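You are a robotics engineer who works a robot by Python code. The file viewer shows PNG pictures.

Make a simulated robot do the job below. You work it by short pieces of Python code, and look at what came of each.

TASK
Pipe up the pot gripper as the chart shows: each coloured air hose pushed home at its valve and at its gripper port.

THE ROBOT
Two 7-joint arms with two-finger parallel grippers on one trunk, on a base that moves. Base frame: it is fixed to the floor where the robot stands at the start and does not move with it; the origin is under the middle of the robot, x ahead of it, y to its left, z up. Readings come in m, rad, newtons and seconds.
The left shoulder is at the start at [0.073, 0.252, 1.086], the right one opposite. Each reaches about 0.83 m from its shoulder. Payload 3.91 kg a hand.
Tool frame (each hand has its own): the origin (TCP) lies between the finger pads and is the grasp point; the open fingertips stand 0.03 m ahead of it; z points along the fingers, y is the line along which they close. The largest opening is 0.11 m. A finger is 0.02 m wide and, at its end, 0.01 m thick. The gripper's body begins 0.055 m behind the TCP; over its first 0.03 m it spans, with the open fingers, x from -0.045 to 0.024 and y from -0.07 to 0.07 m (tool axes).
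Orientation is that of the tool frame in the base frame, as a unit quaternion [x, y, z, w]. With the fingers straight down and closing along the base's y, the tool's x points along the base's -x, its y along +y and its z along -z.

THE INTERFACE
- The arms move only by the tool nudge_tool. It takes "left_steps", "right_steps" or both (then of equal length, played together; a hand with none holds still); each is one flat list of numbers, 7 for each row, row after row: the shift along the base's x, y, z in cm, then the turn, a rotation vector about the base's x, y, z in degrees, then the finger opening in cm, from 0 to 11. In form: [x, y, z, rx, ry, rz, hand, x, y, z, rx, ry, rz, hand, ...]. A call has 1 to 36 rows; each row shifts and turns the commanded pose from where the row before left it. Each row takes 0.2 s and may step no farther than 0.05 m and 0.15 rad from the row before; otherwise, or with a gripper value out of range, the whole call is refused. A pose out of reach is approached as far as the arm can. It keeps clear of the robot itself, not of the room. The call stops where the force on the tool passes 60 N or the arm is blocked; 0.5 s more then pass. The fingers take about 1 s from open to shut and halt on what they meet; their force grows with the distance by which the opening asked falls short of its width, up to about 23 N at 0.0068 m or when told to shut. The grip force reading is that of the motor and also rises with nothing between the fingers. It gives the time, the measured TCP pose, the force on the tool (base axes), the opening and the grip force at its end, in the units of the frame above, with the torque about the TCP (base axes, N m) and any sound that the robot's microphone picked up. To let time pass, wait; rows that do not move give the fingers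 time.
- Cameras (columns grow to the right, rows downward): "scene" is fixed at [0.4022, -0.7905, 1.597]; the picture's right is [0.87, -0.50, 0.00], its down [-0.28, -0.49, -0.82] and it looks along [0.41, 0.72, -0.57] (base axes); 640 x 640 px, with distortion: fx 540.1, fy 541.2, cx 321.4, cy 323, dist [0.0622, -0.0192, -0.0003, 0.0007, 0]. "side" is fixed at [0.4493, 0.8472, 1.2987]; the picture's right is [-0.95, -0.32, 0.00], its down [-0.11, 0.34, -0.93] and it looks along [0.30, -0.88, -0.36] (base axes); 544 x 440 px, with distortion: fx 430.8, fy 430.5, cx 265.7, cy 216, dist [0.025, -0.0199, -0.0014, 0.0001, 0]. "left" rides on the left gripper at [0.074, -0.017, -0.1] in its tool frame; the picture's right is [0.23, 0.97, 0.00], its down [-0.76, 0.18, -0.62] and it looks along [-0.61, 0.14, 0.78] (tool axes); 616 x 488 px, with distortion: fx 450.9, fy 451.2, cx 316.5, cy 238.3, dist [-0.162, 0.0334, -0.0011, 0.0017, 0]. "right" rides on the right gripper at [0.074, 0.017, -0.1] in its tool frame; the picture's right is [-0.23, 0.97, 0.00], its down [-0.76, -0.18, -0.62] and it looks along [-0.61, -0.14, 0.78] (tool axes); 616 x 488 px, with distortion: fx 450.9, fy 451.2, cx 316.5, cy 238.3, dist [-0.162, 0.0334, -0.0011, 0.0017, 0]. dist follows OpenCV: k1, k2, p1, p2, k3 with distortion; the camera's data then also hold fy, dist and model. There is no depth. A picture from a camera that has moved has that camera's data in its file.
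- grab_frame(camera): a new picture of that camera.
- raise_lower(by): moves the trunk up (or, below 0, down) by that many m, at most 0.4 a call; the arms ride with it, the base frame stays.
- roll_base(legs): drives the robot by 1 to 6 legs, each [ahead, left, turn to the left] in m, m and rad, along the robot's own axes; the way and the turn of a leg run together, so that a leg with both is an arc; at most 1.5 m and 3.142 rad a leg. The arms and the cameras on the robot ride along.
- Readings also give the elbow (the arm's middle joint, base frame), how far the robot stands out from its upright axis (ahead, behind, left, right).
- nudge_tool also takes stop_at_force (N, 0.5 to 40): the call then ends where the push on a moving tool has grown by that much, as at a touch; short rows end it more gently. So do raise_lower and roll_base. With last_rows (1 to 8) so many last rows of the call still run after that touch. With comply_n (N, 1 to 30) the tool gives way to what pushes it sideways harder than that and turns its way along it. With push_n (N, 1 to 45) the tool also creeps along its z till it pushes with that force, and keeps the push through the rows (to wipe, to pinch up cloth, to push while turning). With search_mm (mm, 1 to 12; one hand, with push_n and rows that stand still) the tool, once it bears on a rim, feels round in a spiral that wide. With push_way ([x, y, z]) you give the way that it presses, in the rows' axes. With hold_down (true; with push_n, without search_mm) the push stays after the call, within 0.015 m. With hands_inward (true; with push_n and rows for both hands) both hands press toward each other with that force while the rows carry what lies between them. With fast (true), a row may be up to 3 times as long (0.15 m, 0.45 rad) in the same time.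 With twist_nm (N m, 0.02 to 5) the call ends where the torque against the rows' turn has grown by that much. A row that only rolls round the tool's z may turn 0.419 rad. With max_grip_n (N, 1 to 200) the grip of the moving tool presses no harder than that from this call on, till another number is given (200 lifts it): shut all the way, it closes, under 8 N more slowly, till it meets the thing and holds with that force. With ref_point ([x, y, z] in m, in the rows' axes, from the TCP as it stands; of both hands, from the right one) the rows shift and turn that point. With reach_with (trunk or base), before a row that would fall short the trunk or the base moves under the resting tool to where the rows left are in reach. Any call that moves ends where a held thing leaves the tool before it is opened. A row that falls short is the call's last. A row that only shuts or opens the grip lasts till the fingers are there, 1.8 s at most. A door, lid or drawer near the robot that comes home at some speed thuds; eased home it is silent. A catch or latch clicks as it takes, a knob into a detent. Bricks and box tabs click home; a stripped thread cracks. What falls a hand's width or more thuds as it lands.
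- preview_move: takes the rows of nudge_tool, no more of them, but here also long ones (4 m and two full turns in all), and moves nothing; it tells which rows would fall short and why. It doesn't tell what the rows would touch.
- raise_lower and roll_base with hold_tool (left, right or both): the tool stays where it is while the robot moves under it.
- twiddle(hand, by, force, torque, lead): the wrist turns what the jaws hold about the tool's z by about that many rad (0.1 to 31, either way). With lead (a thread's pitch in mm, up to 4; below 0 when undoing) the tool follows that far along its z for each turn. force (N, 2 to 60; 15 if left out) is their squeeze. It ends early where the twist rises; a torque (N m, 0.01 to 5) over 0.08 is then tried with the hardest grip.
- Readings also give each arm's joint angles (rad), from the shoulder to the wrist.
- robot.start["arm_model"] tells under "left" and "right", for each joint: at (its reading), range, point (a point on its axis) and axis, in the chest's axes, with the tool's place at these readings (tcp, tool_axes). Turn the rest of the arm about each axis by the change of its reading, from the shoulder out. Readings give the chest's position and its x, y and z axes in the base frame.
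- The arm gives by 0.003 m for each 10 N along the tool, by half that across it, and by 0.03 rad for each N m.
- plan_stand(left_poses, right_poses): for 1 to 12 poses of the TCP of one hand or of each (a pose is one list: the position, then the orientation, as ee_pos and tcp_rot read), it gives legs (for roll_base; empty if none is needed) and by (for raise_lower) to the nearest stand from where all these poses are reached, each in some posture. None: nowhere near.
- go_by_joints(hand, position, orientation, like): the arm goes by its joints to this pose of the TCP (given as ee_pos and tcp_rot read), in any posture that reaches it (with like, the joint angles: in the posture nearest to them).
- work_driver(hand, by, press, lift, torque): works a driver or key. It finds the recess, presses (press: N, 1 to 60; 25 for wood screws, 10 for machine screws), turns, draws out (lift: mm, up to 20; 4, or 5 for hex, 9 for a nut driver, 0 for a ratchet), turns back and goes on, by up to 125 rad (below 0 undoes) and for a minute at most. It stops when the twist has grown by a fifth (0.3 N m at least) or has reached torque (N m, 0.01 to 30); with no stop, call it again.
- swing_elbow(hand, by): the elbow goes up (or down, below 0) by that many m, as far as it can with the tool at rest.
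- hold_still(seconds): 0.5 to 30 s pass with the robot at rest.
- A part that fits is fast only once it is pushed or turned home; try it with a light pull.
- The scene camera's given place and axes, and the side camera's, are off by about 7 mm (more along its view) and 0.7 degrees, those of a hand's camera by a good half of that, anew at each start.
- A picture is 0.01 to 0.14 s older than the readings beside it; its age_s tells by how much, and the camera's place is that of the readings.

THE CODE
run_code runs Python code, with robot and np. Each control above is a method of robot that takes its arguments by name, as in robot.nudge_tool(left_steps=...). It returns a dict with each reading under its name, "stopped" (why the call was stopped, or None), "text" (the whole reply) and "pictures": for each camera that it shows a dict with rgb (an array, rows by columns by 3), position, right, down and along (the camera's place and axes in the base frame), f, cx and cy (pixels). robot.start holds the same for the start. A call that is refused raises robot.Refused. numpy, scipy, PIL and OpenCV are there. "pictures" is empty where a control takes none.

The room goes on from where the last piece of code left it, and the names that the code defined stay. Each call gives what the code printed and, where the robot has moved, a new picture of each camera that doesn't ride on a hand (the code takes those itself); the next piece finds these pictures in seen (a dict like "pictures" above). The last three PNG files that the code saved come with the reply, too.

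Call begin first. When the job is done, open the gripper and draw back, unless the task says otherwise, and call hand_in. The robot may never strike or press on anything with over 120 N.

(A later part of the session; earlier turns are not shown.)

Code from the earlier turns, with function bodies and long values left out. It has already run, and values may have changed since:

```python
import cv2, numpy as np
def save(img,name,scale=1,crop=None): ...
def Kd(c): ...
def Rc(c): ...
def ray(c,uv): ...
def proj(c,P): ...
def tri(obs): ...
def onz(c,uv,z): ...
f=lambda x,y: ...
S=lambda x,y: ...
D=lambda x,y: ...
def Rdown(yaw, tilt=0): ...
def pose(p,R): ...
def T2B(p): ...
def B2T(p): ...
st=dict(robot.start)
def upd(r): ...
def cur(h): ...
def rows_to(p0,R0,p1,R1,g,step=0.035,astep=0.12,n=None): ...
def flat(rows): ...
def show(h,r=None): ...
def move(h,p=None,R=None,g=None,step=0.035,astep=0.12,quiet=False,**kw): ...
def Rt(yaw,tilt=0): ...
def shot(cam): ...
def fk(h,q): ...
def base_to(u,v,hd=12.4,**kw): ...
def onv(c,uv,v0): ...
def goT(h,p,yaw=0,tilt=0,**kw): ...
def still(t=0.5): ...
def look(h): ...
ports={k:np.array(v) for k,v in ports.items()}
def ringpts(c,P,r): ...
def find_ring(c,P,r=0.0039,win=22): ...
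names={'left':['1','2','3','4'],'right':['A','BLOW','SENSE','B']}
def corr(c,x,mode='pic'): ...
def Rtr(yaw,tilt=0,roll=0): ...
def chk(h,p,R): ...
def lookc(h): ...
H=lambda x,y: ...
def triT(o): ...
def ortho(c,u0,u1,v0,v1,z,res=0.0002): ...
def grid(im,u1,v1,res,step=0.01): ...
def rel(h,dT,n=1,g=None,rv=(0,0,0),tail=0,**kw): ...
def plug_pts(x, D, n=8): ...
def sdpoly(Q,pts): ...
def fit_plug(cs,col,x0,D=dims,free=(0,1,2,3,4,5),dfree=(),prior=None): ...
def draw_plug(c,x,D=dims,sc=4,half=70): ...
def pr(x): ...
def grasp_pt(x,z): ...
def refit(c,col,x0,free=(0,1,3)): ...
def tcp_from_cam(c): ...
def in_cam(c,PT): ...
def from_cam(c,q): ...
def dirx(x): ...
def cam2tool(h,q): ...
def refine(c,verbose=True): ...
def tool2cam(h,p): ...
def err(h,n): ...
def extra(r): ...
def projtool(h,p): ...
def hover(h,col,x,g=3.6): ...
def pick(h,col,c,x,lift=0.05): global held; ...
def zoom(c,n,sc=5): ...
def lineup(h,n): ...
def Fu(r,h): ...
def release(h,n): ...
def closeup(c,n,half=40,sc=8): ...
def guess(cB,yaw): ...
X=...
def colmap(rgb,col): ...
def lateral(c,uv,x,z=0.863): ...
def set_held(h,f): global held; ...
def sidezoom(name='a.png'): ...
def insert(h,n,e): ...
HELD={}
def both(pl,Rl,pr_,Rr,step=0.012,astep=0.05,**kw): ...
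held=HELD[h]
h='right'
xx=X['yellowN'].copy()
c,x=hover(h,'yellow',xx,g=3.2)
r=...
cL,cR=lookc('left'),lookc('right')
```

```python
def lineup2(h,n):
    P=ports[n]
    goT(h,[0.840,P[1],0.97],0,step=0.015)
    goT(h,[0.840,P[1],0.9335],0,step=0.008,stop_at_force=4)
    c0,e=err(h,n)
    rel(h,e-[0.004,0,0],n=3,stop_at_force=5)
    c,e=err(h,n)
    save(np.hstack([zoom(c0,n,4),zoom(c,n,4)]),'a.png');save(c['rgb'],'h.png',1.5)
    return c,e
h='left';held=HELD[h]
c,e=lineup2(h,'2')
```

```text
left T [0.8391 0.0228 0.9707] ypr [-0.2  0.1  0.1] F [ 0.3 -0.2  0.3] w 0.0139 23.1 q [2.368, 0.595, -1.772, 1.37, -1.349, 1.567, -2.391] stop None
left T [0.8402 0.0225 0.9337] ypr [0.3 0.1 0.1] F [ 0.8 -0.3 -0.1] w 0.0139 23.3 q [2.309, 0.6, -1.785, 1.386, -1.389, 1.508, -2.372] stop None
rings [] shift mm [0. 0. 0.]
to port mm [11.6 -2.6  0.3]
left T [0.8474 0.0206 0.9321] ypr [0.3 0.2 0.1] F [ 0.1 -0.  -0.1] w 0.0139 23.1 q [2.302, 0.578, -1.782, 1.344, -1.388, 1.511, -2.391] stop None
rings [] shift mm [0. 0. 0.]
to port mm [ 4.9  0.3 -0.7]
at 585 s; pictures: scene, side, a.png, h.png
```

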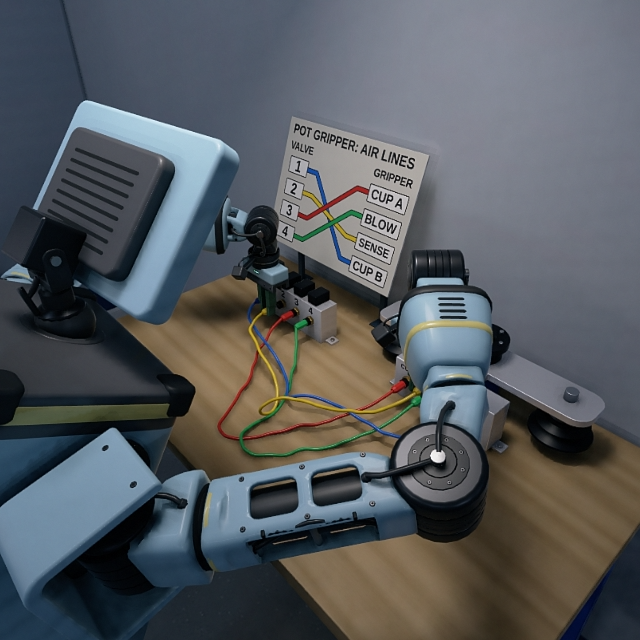

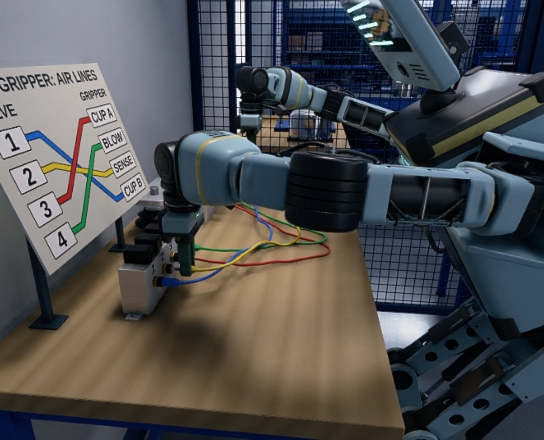

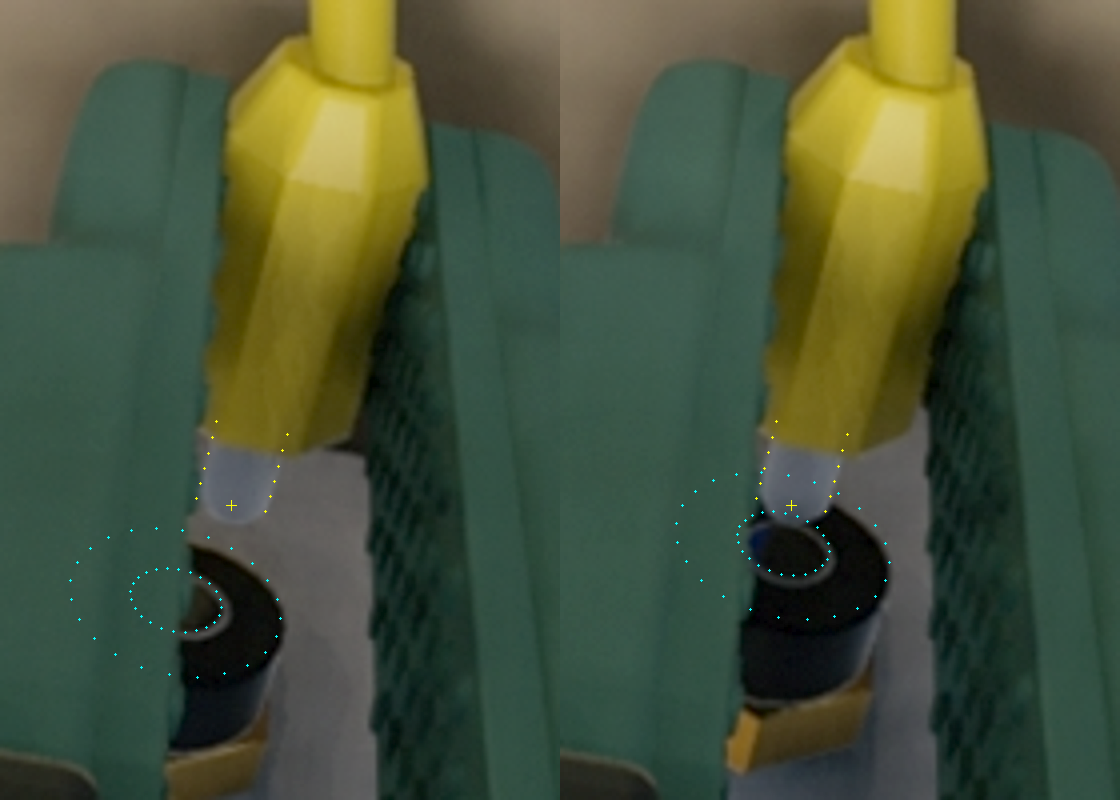

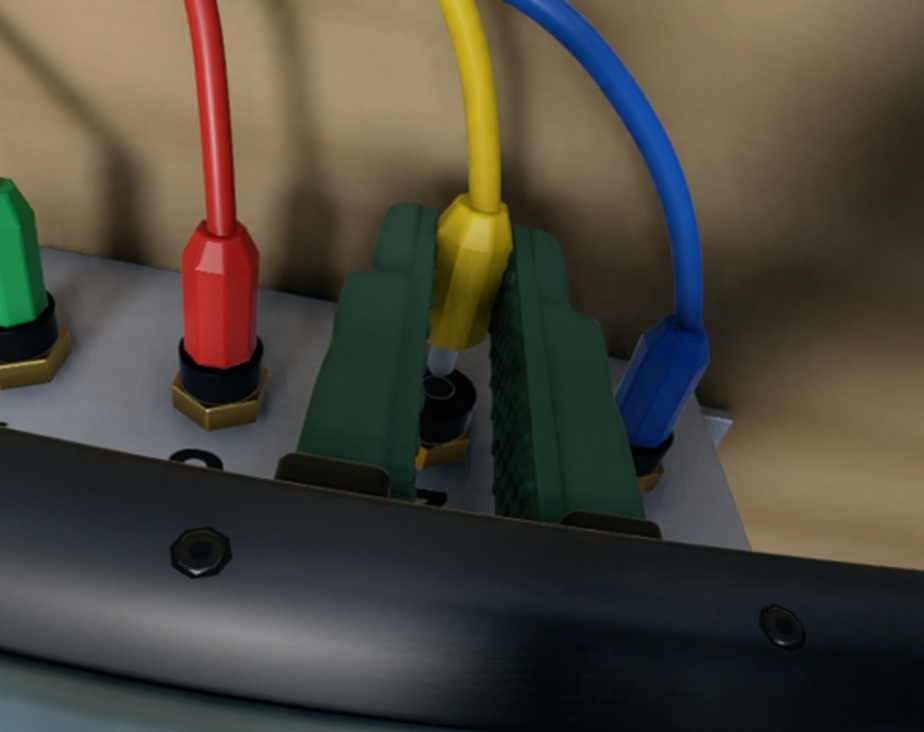

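```python
ok=insert(h,'2',np.array([0,0.0003,0.0002]))
if ok:
    release(h,'2')
    goT(h,[0.80,0.08,1.05],0)
```

```text
d+0.0 u 0.8473 F [ 0.2  0.2 -0.2] []
  d+12.0 u 0.8535 F [-0.4 -0.2 -0.7] ['stopped in row 9 (left hand): the force ']
rings [] shift mm [0. 0. 0.]
to port mm [-0.9  1.  -1.2]
NOT IN HOLE
at 588 s; pictures: scene, side, a.png
```

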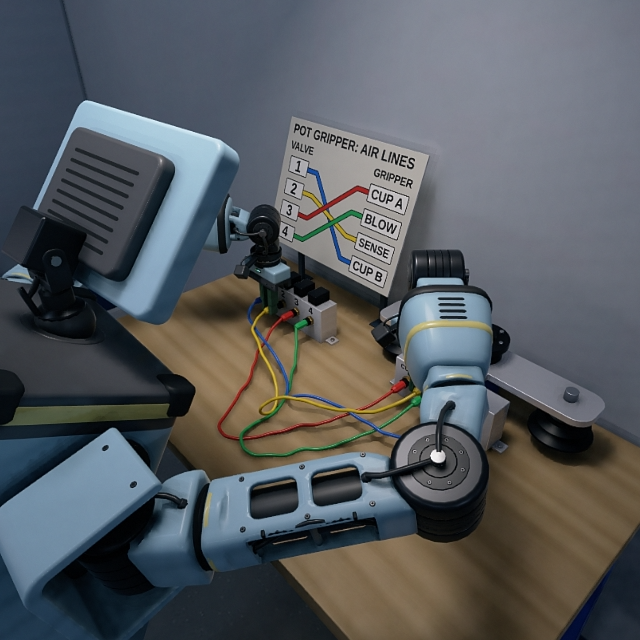

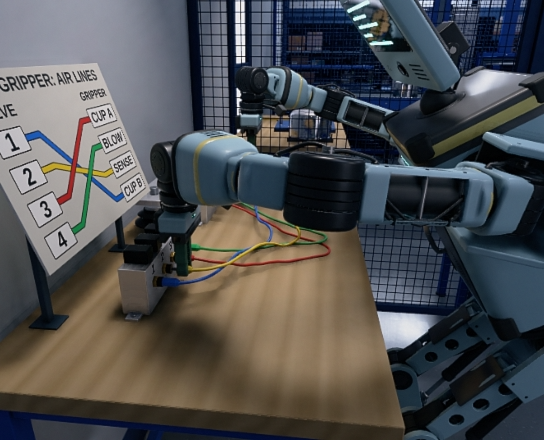

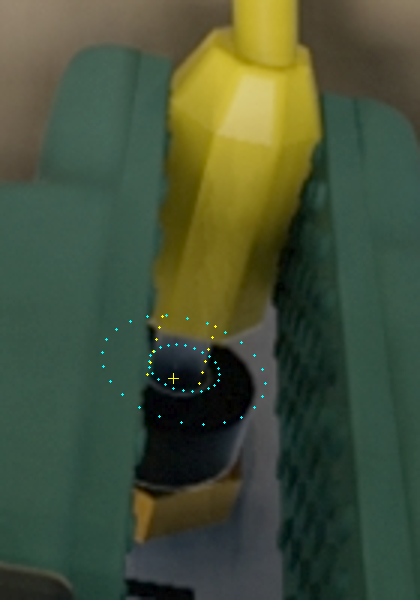

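```python
for i in range(2):
    r=rel(h,[0.001,0,0],n=2,tail=6);print(extra(r),np.round(B2T(r[h+'_ft_torque']),3))
c,e=err(h,'2')
save(zoom(c,'2',5),'a.png')
```

```text
left T [0.8539 0.0209 0.9344] ypr [0.2 0.1 0.1] F [-0.8 -2.6 -0.1] w 0.0139 23.1 q [2.297, 0.564, -1.778, 1.306, -1.388, 1.515, -2.414] stop None
[] [-0.024  0.077 -0.03 ]
left T [0.8535 0.0208 0.9338] ypr [0.2 0.1 0.1] F [-1.3 -3.3 -0.2] w 0.0139 22.9 q [2.297, 0.562, -1.778, 1.304, -1.386, 1.515, -2.416] stop None
[] [-0.064  0.035 -0.03 ]
rings [] shift mm [0. 0. 0.]
to port mm [-2.1  0.2 -0.8]
at 592 s; pictures: scene, side, a.png
```

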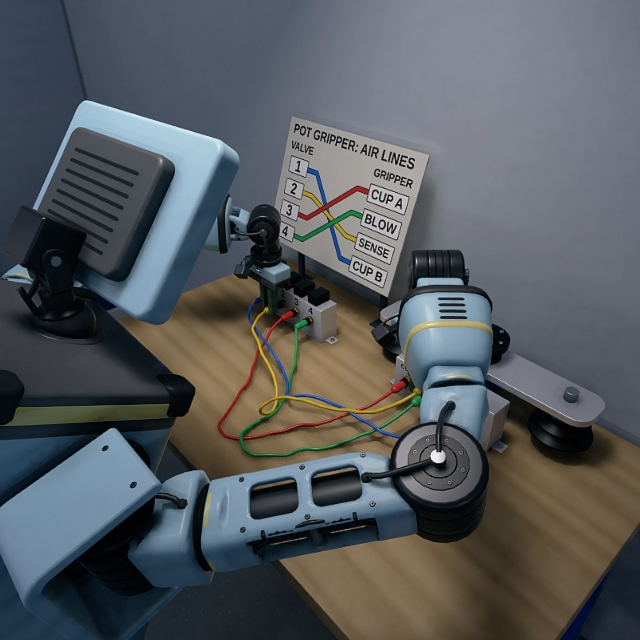

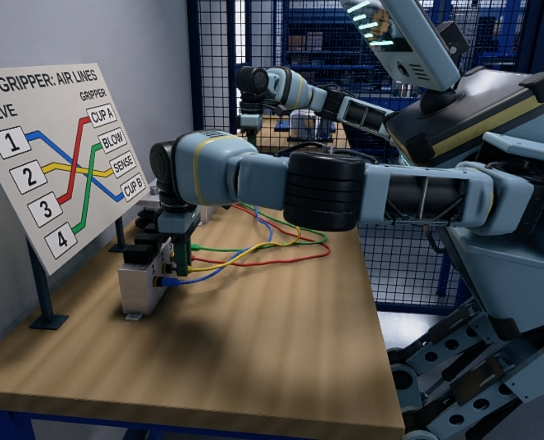

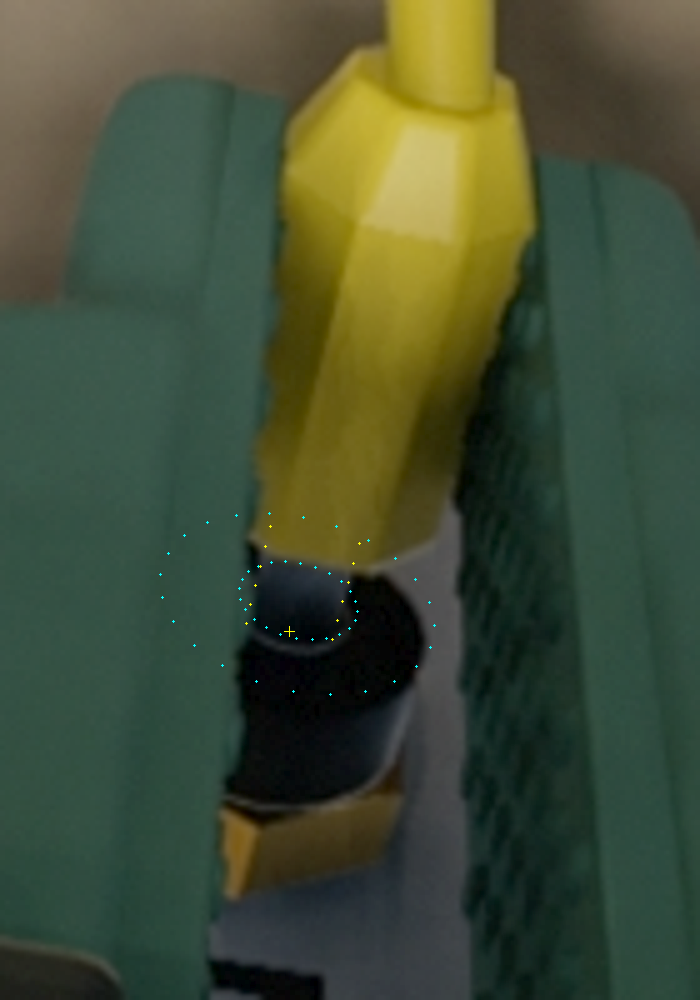

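```python
ok=insert(h,'2',np.array([0,-0.0006,0.0]))
if ok:
    release(h,'2')
    goT(h,[0.80,0.08,1.05],0)
```

```text
d+0.0 u 0.8541 F [-0.5 -1.   0.6] []
  d+12.0 u 0.8565 F [ 0.2 -0.8 -0.3] ['stopped in row 6 (left hand): the force ']
rings [] shift mm [0. 0. 0.]
to port mm [-4.3 -1.3 -0.2]
  d+1.5 u 0.8567 F [-2.9 -0.7 -0.2] []
  d+1.5 u 0.8570 F [-3.6 -0.   0.6] []
  d+1.5 u 0.8578 F [-6.7 -0.1 -0.4] []
  d+1.5 u 0.8593 F [-8.8 -0.7  0.6] []
  d+1.5 u 0.8595 F [-10.3  -0.6   0.4] []
  d+1.5 u 0.8619 F [-9.1 -1.8 -0.5] []
  d+1.5 u 0.8622 F [-9.4 -1.9  0.6] ['heard: snap']
  d+1.2 u 0.8633 F [-8.4 -0.7  0.8] []
  d+1.2 u 0.8637 F [-11.7  -1.    0. ] []
  d+1.2 u 0.8638 F [-17.5  -0.9   1.8] []
rings [] shift mm [0. 0. 0.]
to port mm [-11.1  -0.4  -0.9]
  d-2.0 u 0.8637 F [-9.4 -0.1  0.9] []
  d-2.0 u 0.8636 F [-5.  -1.6  0.3] []
  d-1.0 u 0.8635 F [-1.2 -2.3 -0.4] []
  d-1.0 u 0.8635 F [-2.  -2.5 -1.6] []
  d-1.0 u 0.8634 F [ 2.  -2.5 -2.1] []
  d-1.0 u 0.8633 F [ 5.6 -2.8 -2.8] []
rings [] shift mm [0. 0. 0.]
to port mm [-11.4  -0.7   0.1]
  d+2.0 u 0.8634 F [ 1.4 -2.4 -2.2] []
held in pull: True
left T [0.8631 0.0225 0.9339] ypr [ 0.2 -0.1 -0.2] F [ 0.5  0.1 -0.3] w 0.0299 0.0 q [2.286, 0.543, -1.768, 1.253, -1.391, 1.518, -2.447] stop None
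[]
left T [0.864  0.0215 0.9944] ypr [ 0.2 -0.1 -0.2] F [-0.1  0.5  0.1] w 0.0299 0.1 q [2.365, 0.524, -1.724, 1.203, -1.353, 1.627, -2.468] stop None
[]
left T [0.7993 0.0802 1.0484] ypr [ 0.3 -0.   0.2] F [-0.1 -0.1  0.4] w 0.0299 0.0 q [2.499, 0.761, -1.709, 1.478, -1.302, 1.733, -2.417] stop None
at 618 s; pictures: scene, side, a.png
```

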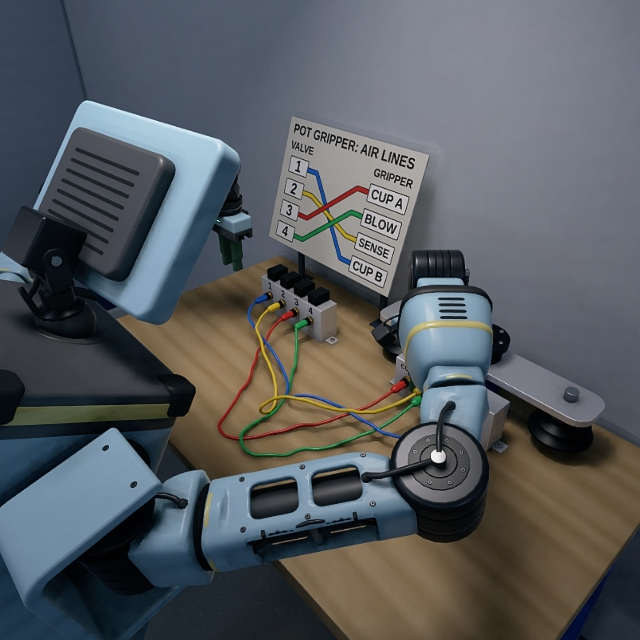

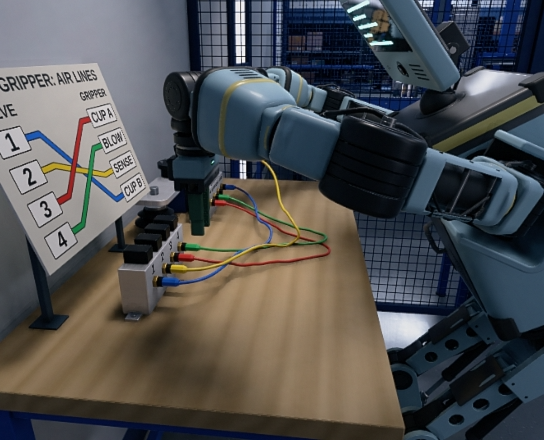

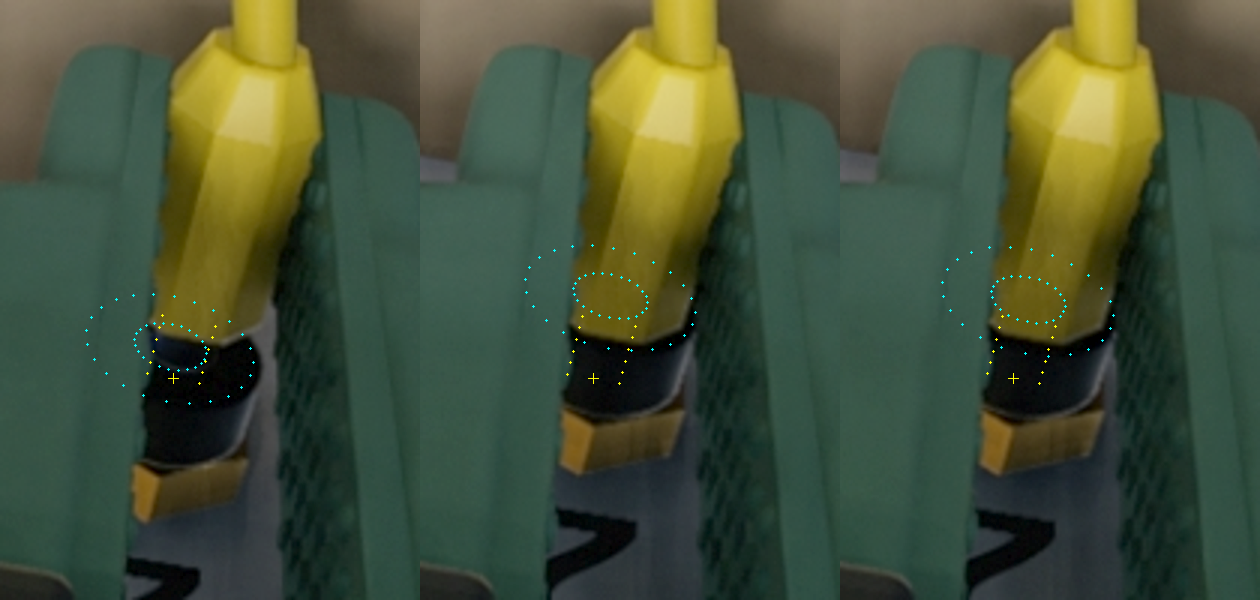

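```python
h='right';held=HELD[h]
c,e=lineup2(h,'SENSE')
```

```text
right T [ 0.8394 -0.4684  0.9704] ypr [ 0.2 -0.1 -0.1] F [-0.4  0.9 -0.2] w 0.0138 22.7 q [2.206, 0.679, -1.504, 1.372, 1.616, -1.712, 0.693] stop None
right T [ 0.839  -0.4702  0.9317] ypr [-0.2  0.1  0.1] F [-0.7 -0.3 -0.1] w 0.0138 22.5 q [2.164, 0.691, -1.546, 1.386, 1.604, -1.639, 0.702] stop None
rings [] shift mm [0. 0. 0.]
to port mm [13.4  1.6 -0.8]
right T [ 0.849  -0.4693  0.9314] ypr [-0.1  0.1  0.2] F [ 0.8 -0.8 -0.3] w 0.0138 22.4 q [2.161, 0.663, -1.545, 1.337, 1.6, -1.639, 0.679] stop None
rings [] shift mm [0. 0. 0.]
to port mm [ 4.5 -0.4  1.1]
at 623 s; pictures: scene, side, a.png, h.png
```

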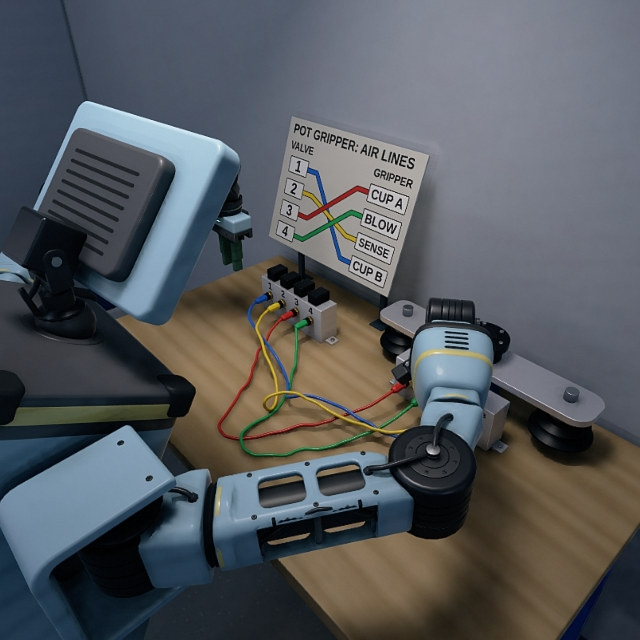

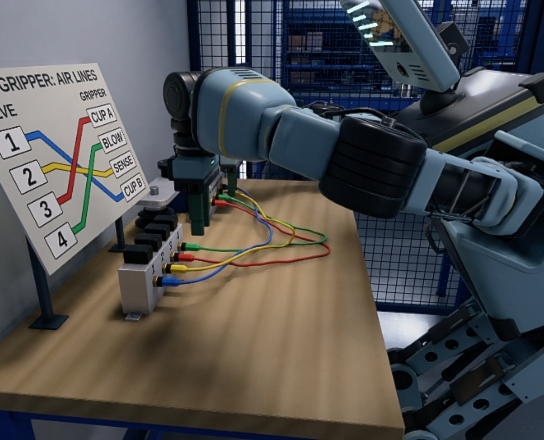

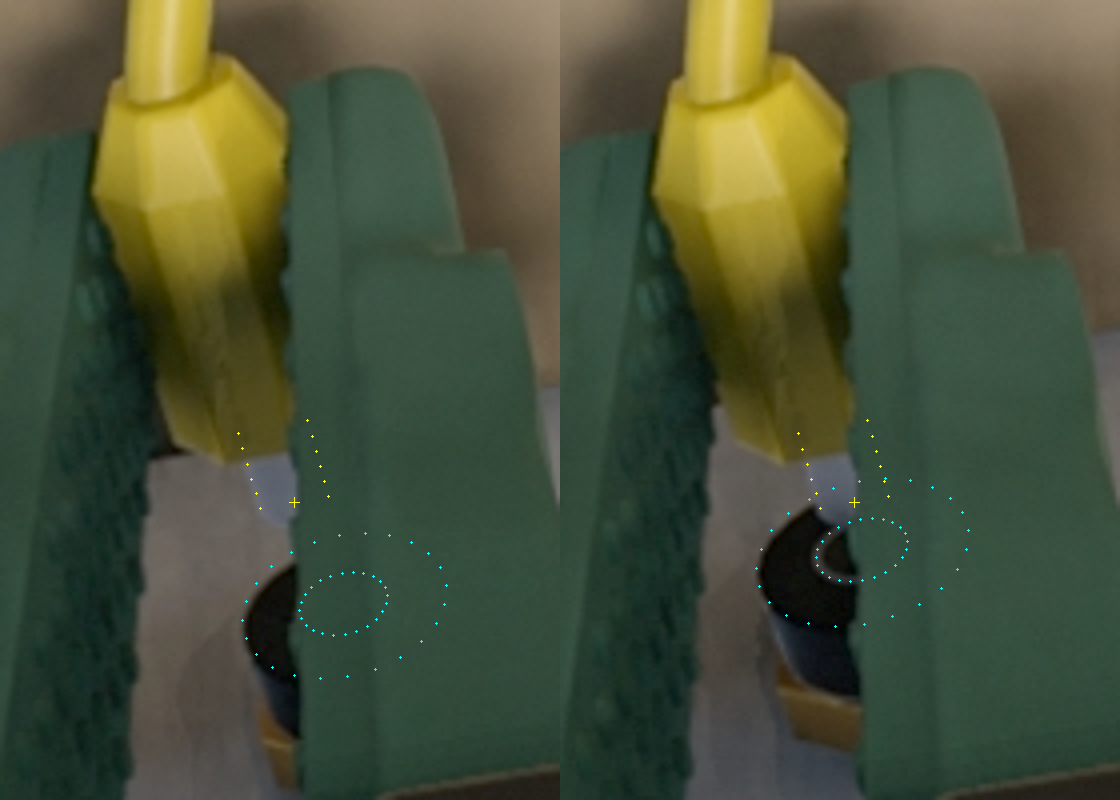

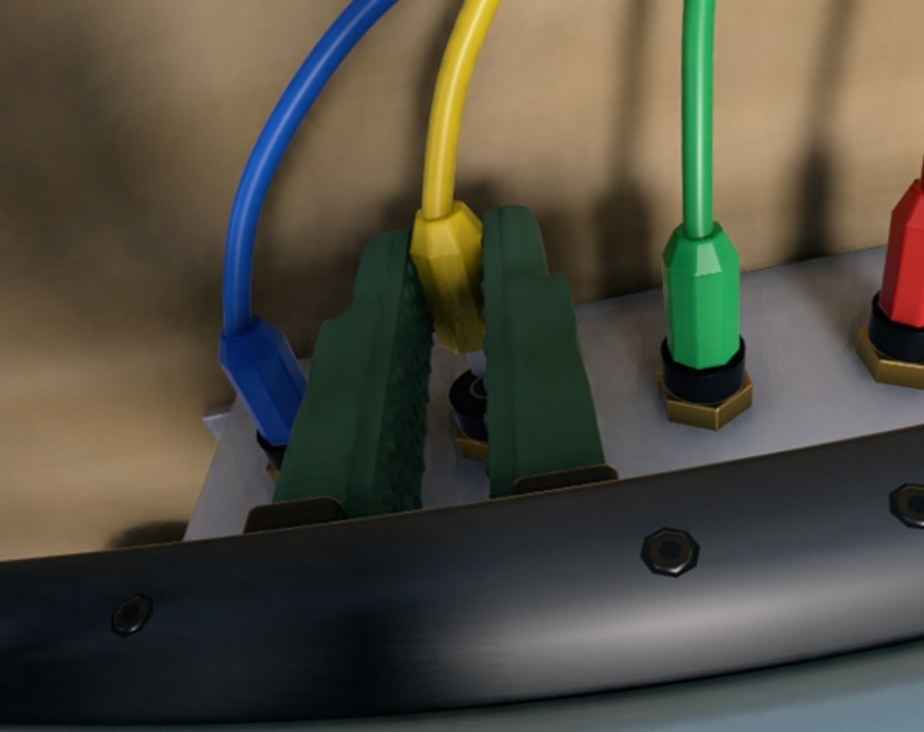

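```python
ok=insert(h,'SENSE',np.array([0,-0.0005,0.0011]))
if ok:
    release(h,'SENSE')
    goT(h,[0.80,-0.47,1.05],0)
```

```text
d+0.0 u 0.8478 F [ 0.   0.  -0.2] []
  d+12.0 u 0.8577 F [ 2.2 -0.7 -0.1] ['stopped in row 13 (right hand): the forc']
rings [] shift mm [0. 0. 0.]
to port mm [-4.2  0.3 -0.2]
  d+1.5 u 0.8577 F [-2.3 -1.7  0.1] []
  d+1.5 u 0.8579 F [-4.7 -1.3 -0.6] []
  d+1.5 u 0.8584 F [-6.1 -1.6  0. ] []
  d+1.5 u 0.8592 F [-8.2 -2.6  0.4] []
  d+1.5 u 0.8599 F [-10.5  -1.9   0.6] []
  d+1.5 u 0.8598 F [-12.6  -3.5   0.9] []
  d+1.5 u 0.8633 F [-9.2 -3.  -0.5] ['heard: snap']
  d+1.2 u 0.8641 F [-9.  -4.   0.8] []
  d+1.2 u 0.8643 F [-12.6  -2.8   1.4] []
  d+1.2 u 0.8644 F [-17.5  -2.6   1.2] []
rings [] shift mm [0. 0. 0.]
to port mm [-10.9  -0.5  -0.3]
  d-2.0 u 0.8643 F [-9.2 -1.6  0.6] []
  d-2.0 u 0.8642 F [-5.3 -2.2  1.4] []
  d-2.0 u 0.8640 F [ 0.6 -3.7  1. ] []
  d-1.0 u 0.8639 F [ 2.3 -1.2  0. ] []
  d-1.0 u 0.8638 F [ 6.5 -1.7 -0.6] []
rings [] shift mm [0. 0. 0.]
to port mm [-10.7   0.1   0.6]
  d+2.0 u 0.8638 F [ 2.2 -1.7 -0.1] []
held in pull: True
right T [ 0.8626 -0.4677  0.9337] ypr [-0.3 -0.1 -0. ] F [0.  0.1 0.1] w 0.0298 0.0 q [2.155, 0.621, -1.532, 1.253, 1.587, -1.644, 0.639] stop None
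[]
right T [ 0.8647 -0.4665  0.9934] ypr [-0.3 -0.1 -0. ] F [-0.7  0.2 -0.1] w 0.0298 0.1 q [2.238, 0.595, -1.484, 1.203, 1.613, -1.756, 0.621] stop None
[]
right T [ 0.798  -0.4715  1.0509] ypr [ 0.1  0.2 -0.1] F [ 0.1 -0.3 -0.4] w 0.0298 0.1 q [2.365, 0.735, -1.491, 1.477, 1.744, -1.841, 0.771] stop None
at 649 s; pictures: scene, side, a.png
```

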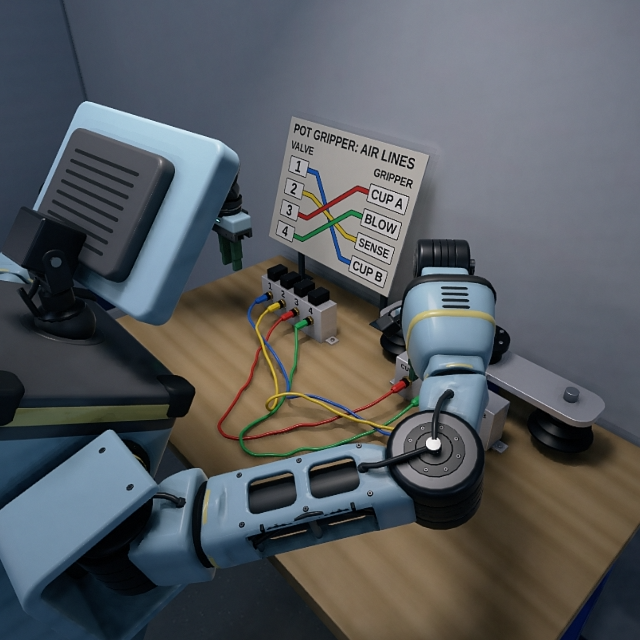

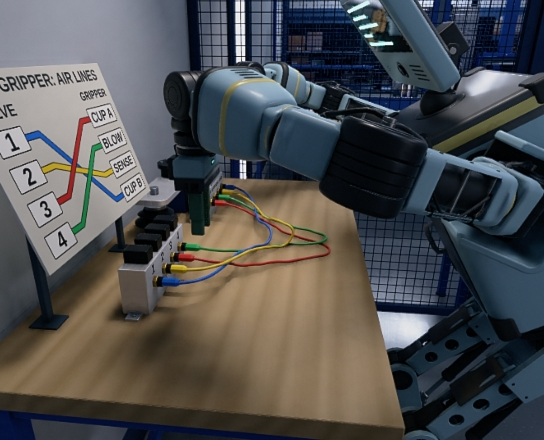

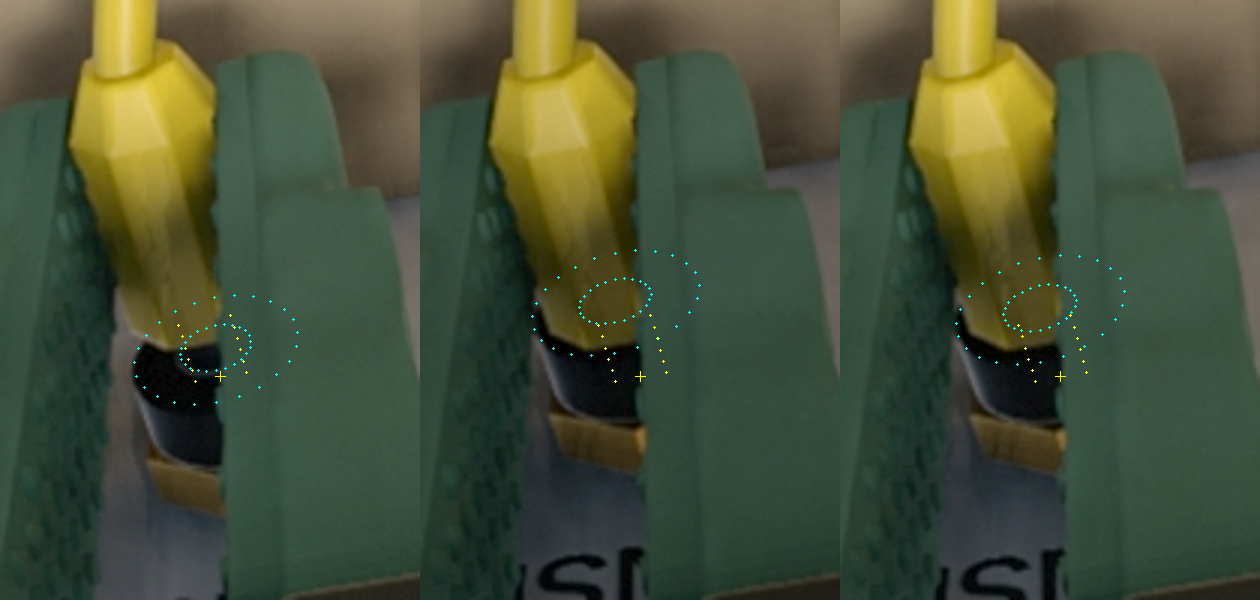

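```python
tiles={}
for h,u,lst in(('left',0.866,[('4','3',-0.105),('2','1',-0.005)]),('right',0.897,[('B','SENSE',-0.545),('BLOW','A',-0.445)])):
    goT(h,[0.82,lst[0][2],1.05],90,g=7)
    for a,b,v in lst:
        t=chk(h,T2B([u,v,1.03]),Rt(90))
        if not t.startswith('every'): print(t);continue
        goT(h,[u,v,1.03],90,step=0.02)
        c=lookc(h);print(B2T(c['position']))
        for n in(a,b): tiles[n]=closeup(c,n,24,8)
    goT(h,[0.76,v,1.07],30)
save(np.vstack([np.hstack([tiles[n] for n in names[h]]) for h in names]),'a.png')
```

```text
left T [ 0.8226 -0.1038  1.0501] ypr [89.9 -0.   0.3] F [ 0.2  0.1 -1.7] w 0.0698 0.1 q [2.543, 0.297, -1.813, 1.236, -1.141, 1.614, -0.675] stop None
left T [ 0.866  -0.1063  1.0274] ypr [90.2  0.   0. ] F [-0.5 -0.8  0.1] w 0.0698 0.1 q [2.468, 0.199, -1.826, 1.002, -1.182, 1.613, -0.799] stop None
[ 0.879  -0.1758  1.1242]
left T [ 0.8652 -0.0031  1.0319] ypr [89.8 -0.1 -0.3] F [ 0.3 -0.3 -0.8] w 0.0698 0.1 q [2.485, 0.436, -1.827, 1.134, -1.229, 1.628, -0.909] stop None
[ 0.8775 -0.0727  1.1275]
left T [ 0.759  -0.006   1.0695] ypr [30.1  0.2  0.3] F [-0.3  0.9 -0.2] w 0.0698 0.2 q [2.58, 0.651, -1.712, 1.614, -1.189, 1.709, -1.655] stop None
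right T [ 0.8187 -0.5438  1.0504] ypr [90.2 -0.1  0.5] F [-0.7 -0.5  0.3] w 0.0699 0.0 q [2.285, 0.801, -1.407, 1.337, 1.637, -1.894, -1.018] stop None
right T [ 0.8959 -0.545   1.0314] ypr [89.9 -0.1 -0.2] F [ 0.3  0.3 -0.2] w 0.0699 0.2 q [2.304, 0.557, -1.504, 0.852, 1.587, -1.805, -1.271] stop None
[ 0.8778 -0.6163  1.1273]
right T [ 0.8976 -0.4432  1.0281] ypr [89.9  0.2  0.4] F [ 0.2 -0.8  0. ] w 0.0699 0.1 q [2.278, 0.407, -1.457, 0.888, 1.581, -1.82, -1.077] stop None
[ 0.8813 -0.5163  1.1257]
right T [ 0.7599 -0.4466  1.0704] ypr [29.5 -0.1 -0.3] F [ 0.8 -0.3  1.1] w 0.0699 0.0 q [2.45, 0.761, -1.527, 1.634, 1.838, -1.829, 0.398] stop None
at 668 s; pictures: scene, side, a.png
```

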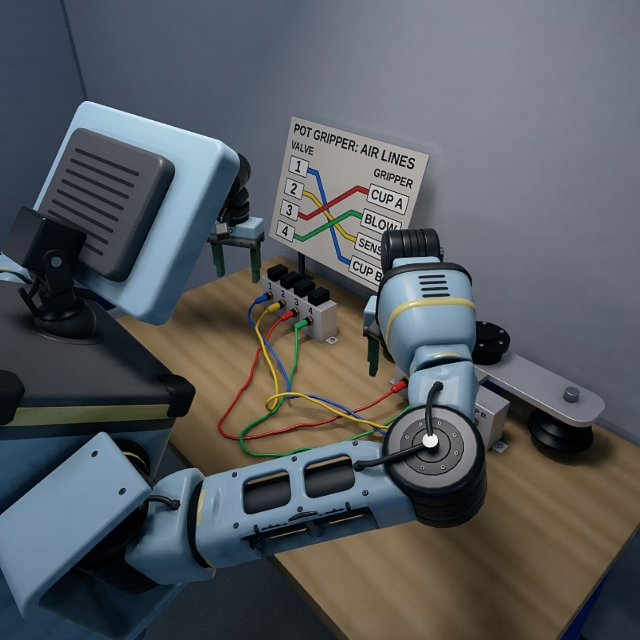

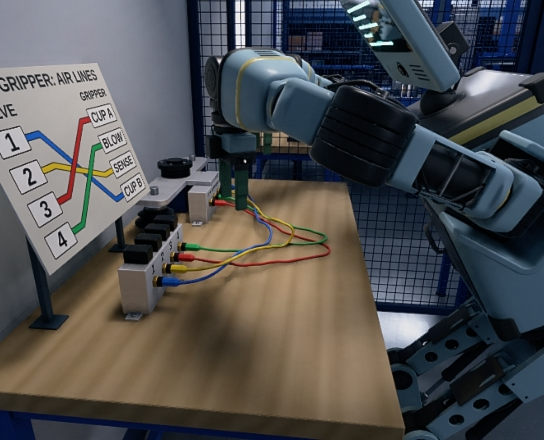

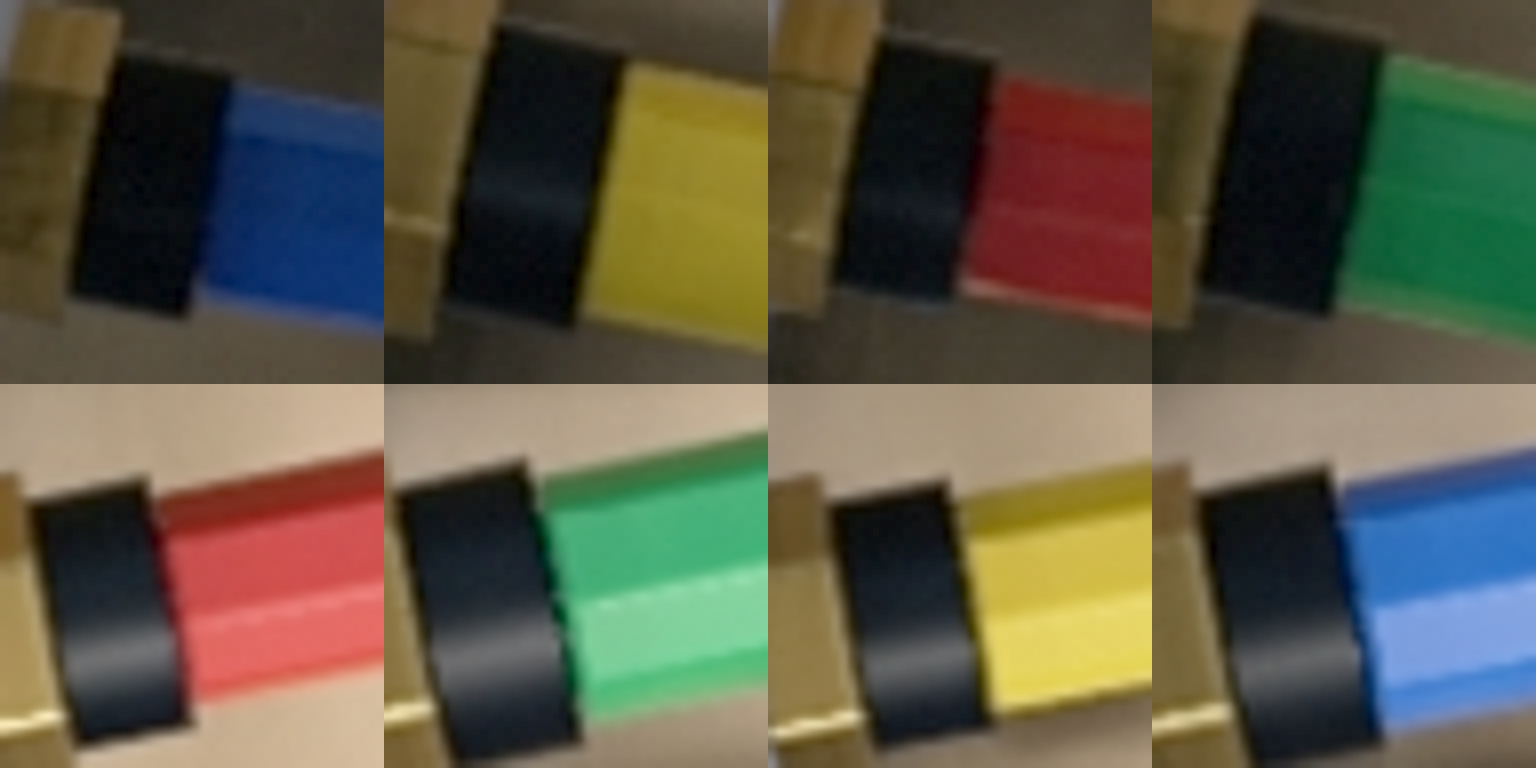

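```python
goT('left',[0.74,0.0,1.05],0,g=11)
goT('right',[0.74,-0.445,1.05],0,g=11)
cL,cR=lookc('left'),lookc('right')
save(np.hstack([cL['rgb'][::-1,::-1],cR['rgb'][::-1,::-1]]),'h.png',1.4)
goT('left',[0.62,0.03,1.10],0)
goT('right',[0.62,-0.44,1.10],0)
r=base_to(-0.02,-0.15);print(extra(r))
r=still(2);print(extra(r));show('left');show('right')
save(shot('scene')['rgb'],'a.png',3,(200,100,560,490))
```

```text
left T [0.7402 0.0009 1.0502] ypr [-0.5  0.  -0.1] F [ 0.2 -0.4  0. ] w 0.1098 0.0 q [2.508, 0.719, -1.66, 1.742, -1.239, 1.695, -2.119] stop None
right T [ 0.7392 -0.445   1.0491] ypr [ 0.1 -0.1 -0. ] F [ 1.   1.1 -0.3] w 0.1099 0.1 q [2.426, 0.812, -1.55, 1.754, 1.838, -1.778, 0.967] stop None
left T [0.6198 0.0302 1.0989] ypr [-0.5 -0.1 -0.2] F [ 0.3 -0.5 -0.2] w 0.1098 0.0 q [2.665, 0.944, -1.55, 2.107, -1.037, 1.798, -1.918] stop None
right T [ 0.6221 -0.4403  1.1   ] ypr [-0.2 -0.2 -0. ] F [-0.1 -0.2 -0.6] w 0.1099 0.0 q [2.559, 0.948, -1.433, 2.103, 2.073, -1.857, 1.25] stop None
base T [-0.0213 -0.1562  0.    ] 12.547775713365029 None
[]
[]
left T [0.3618 0.0783 1.0974] ypr [0.1 0.1 0. ] F [ 0.4 -0.9  0.2] w 0.1098 0.0 q [2.658, 0.942, -1.557, 2.108, -1.042, 1.791, -1.911] stop None
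right T [ 0.3645 -0.3928  1.1   ] ypr [0. 0. 0.] F [-0.9 -0.5  0.6] w 0.1099 0.1 q [2.557, 0.946, -1.433, 2.1, 2.073, -1.857, 1.248] stop None
at 678 s; pictures: scene, side, h.png, a.png
```

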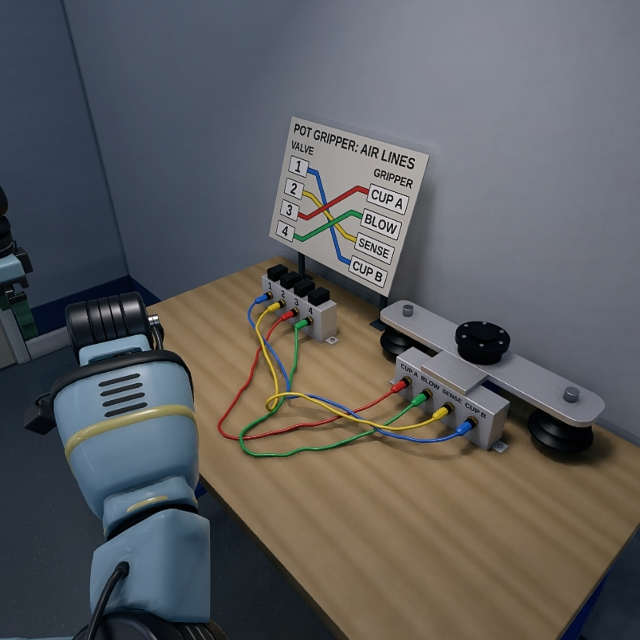

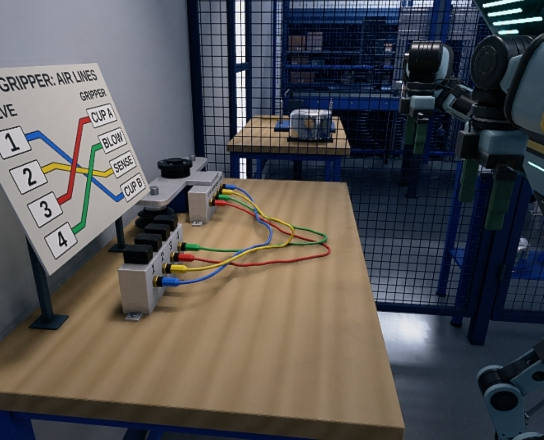

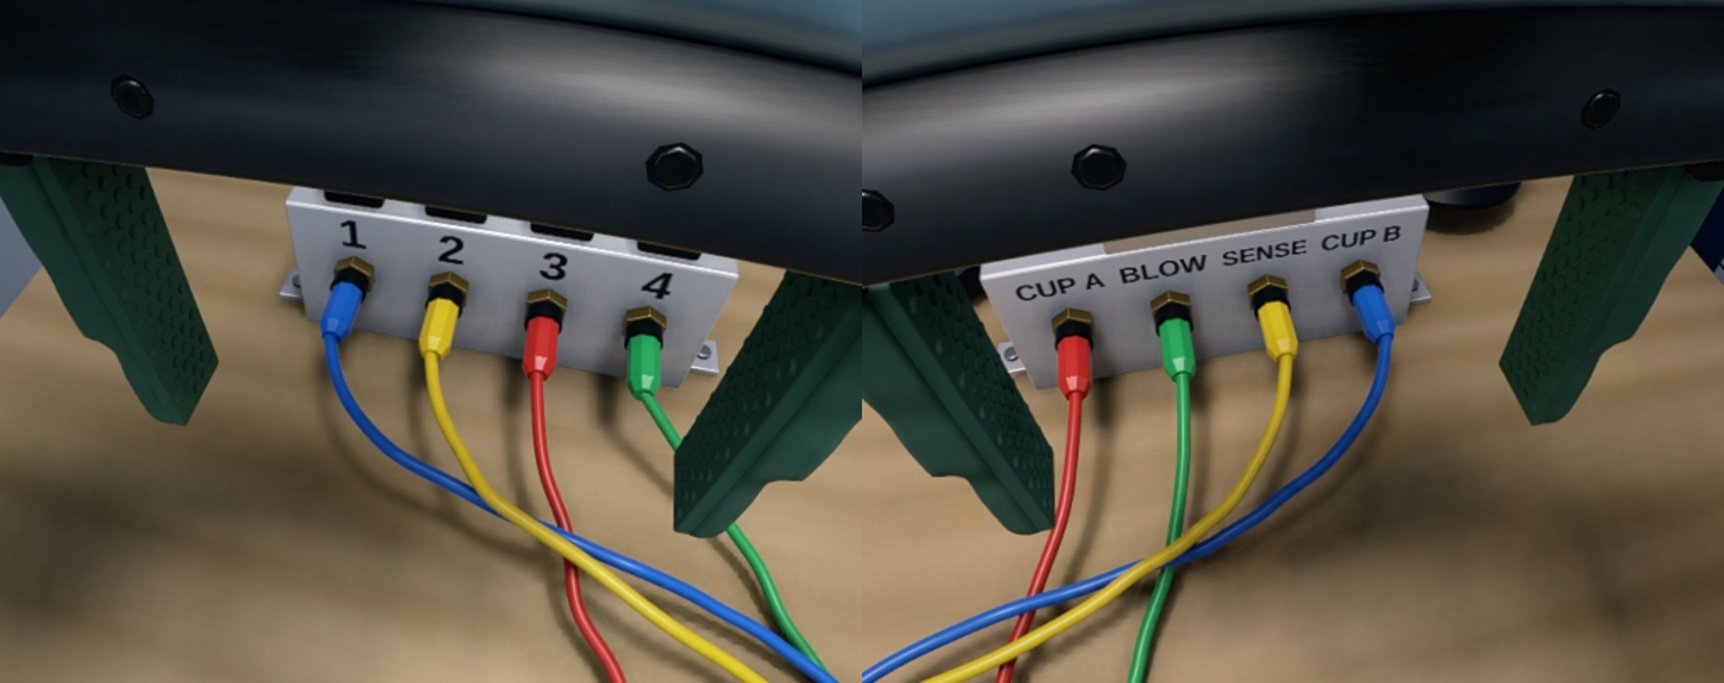

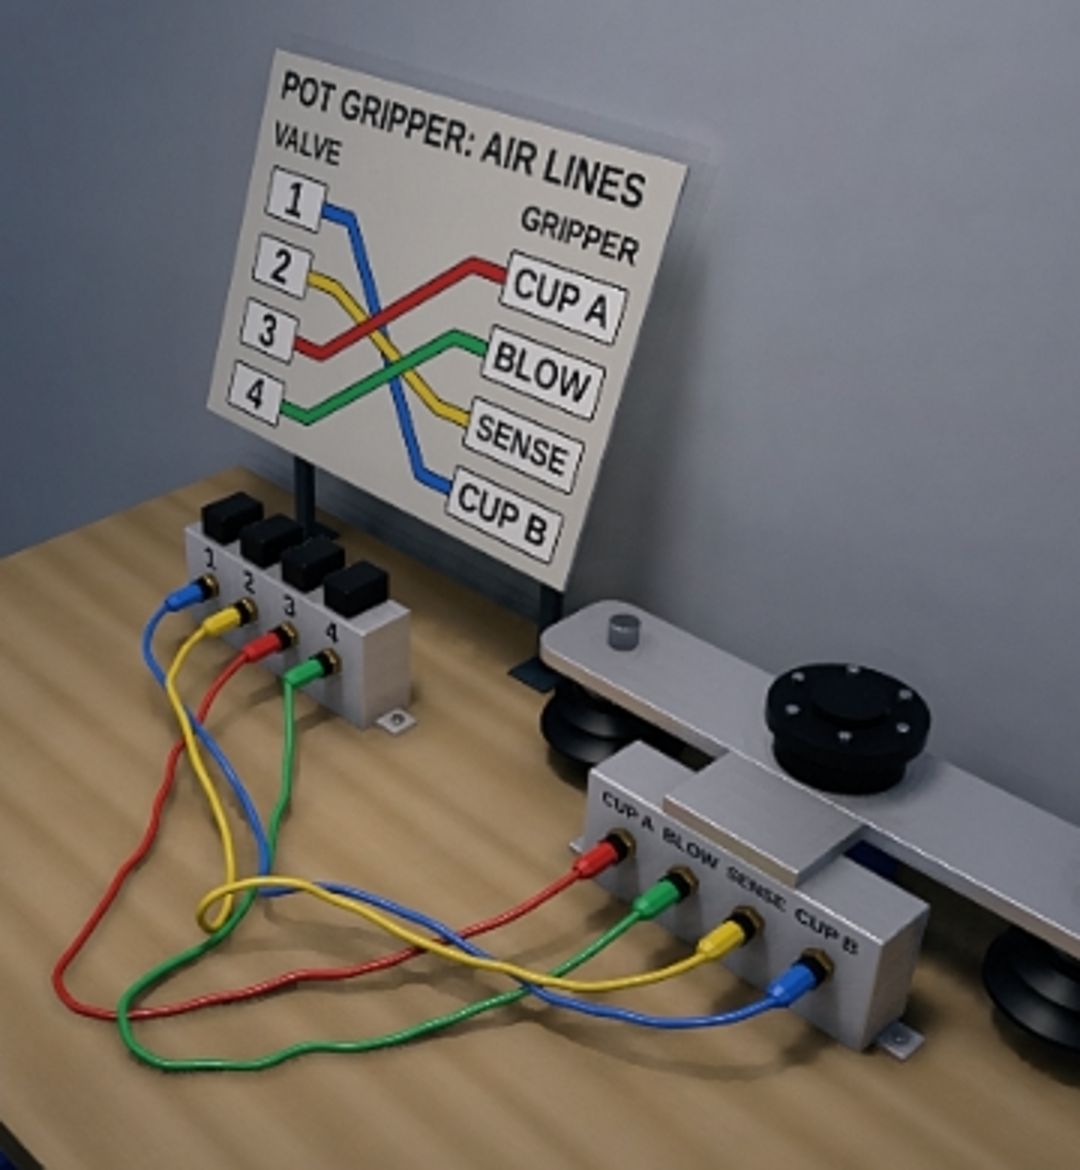

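Request:
hand_in()

```text
Handed in.
```

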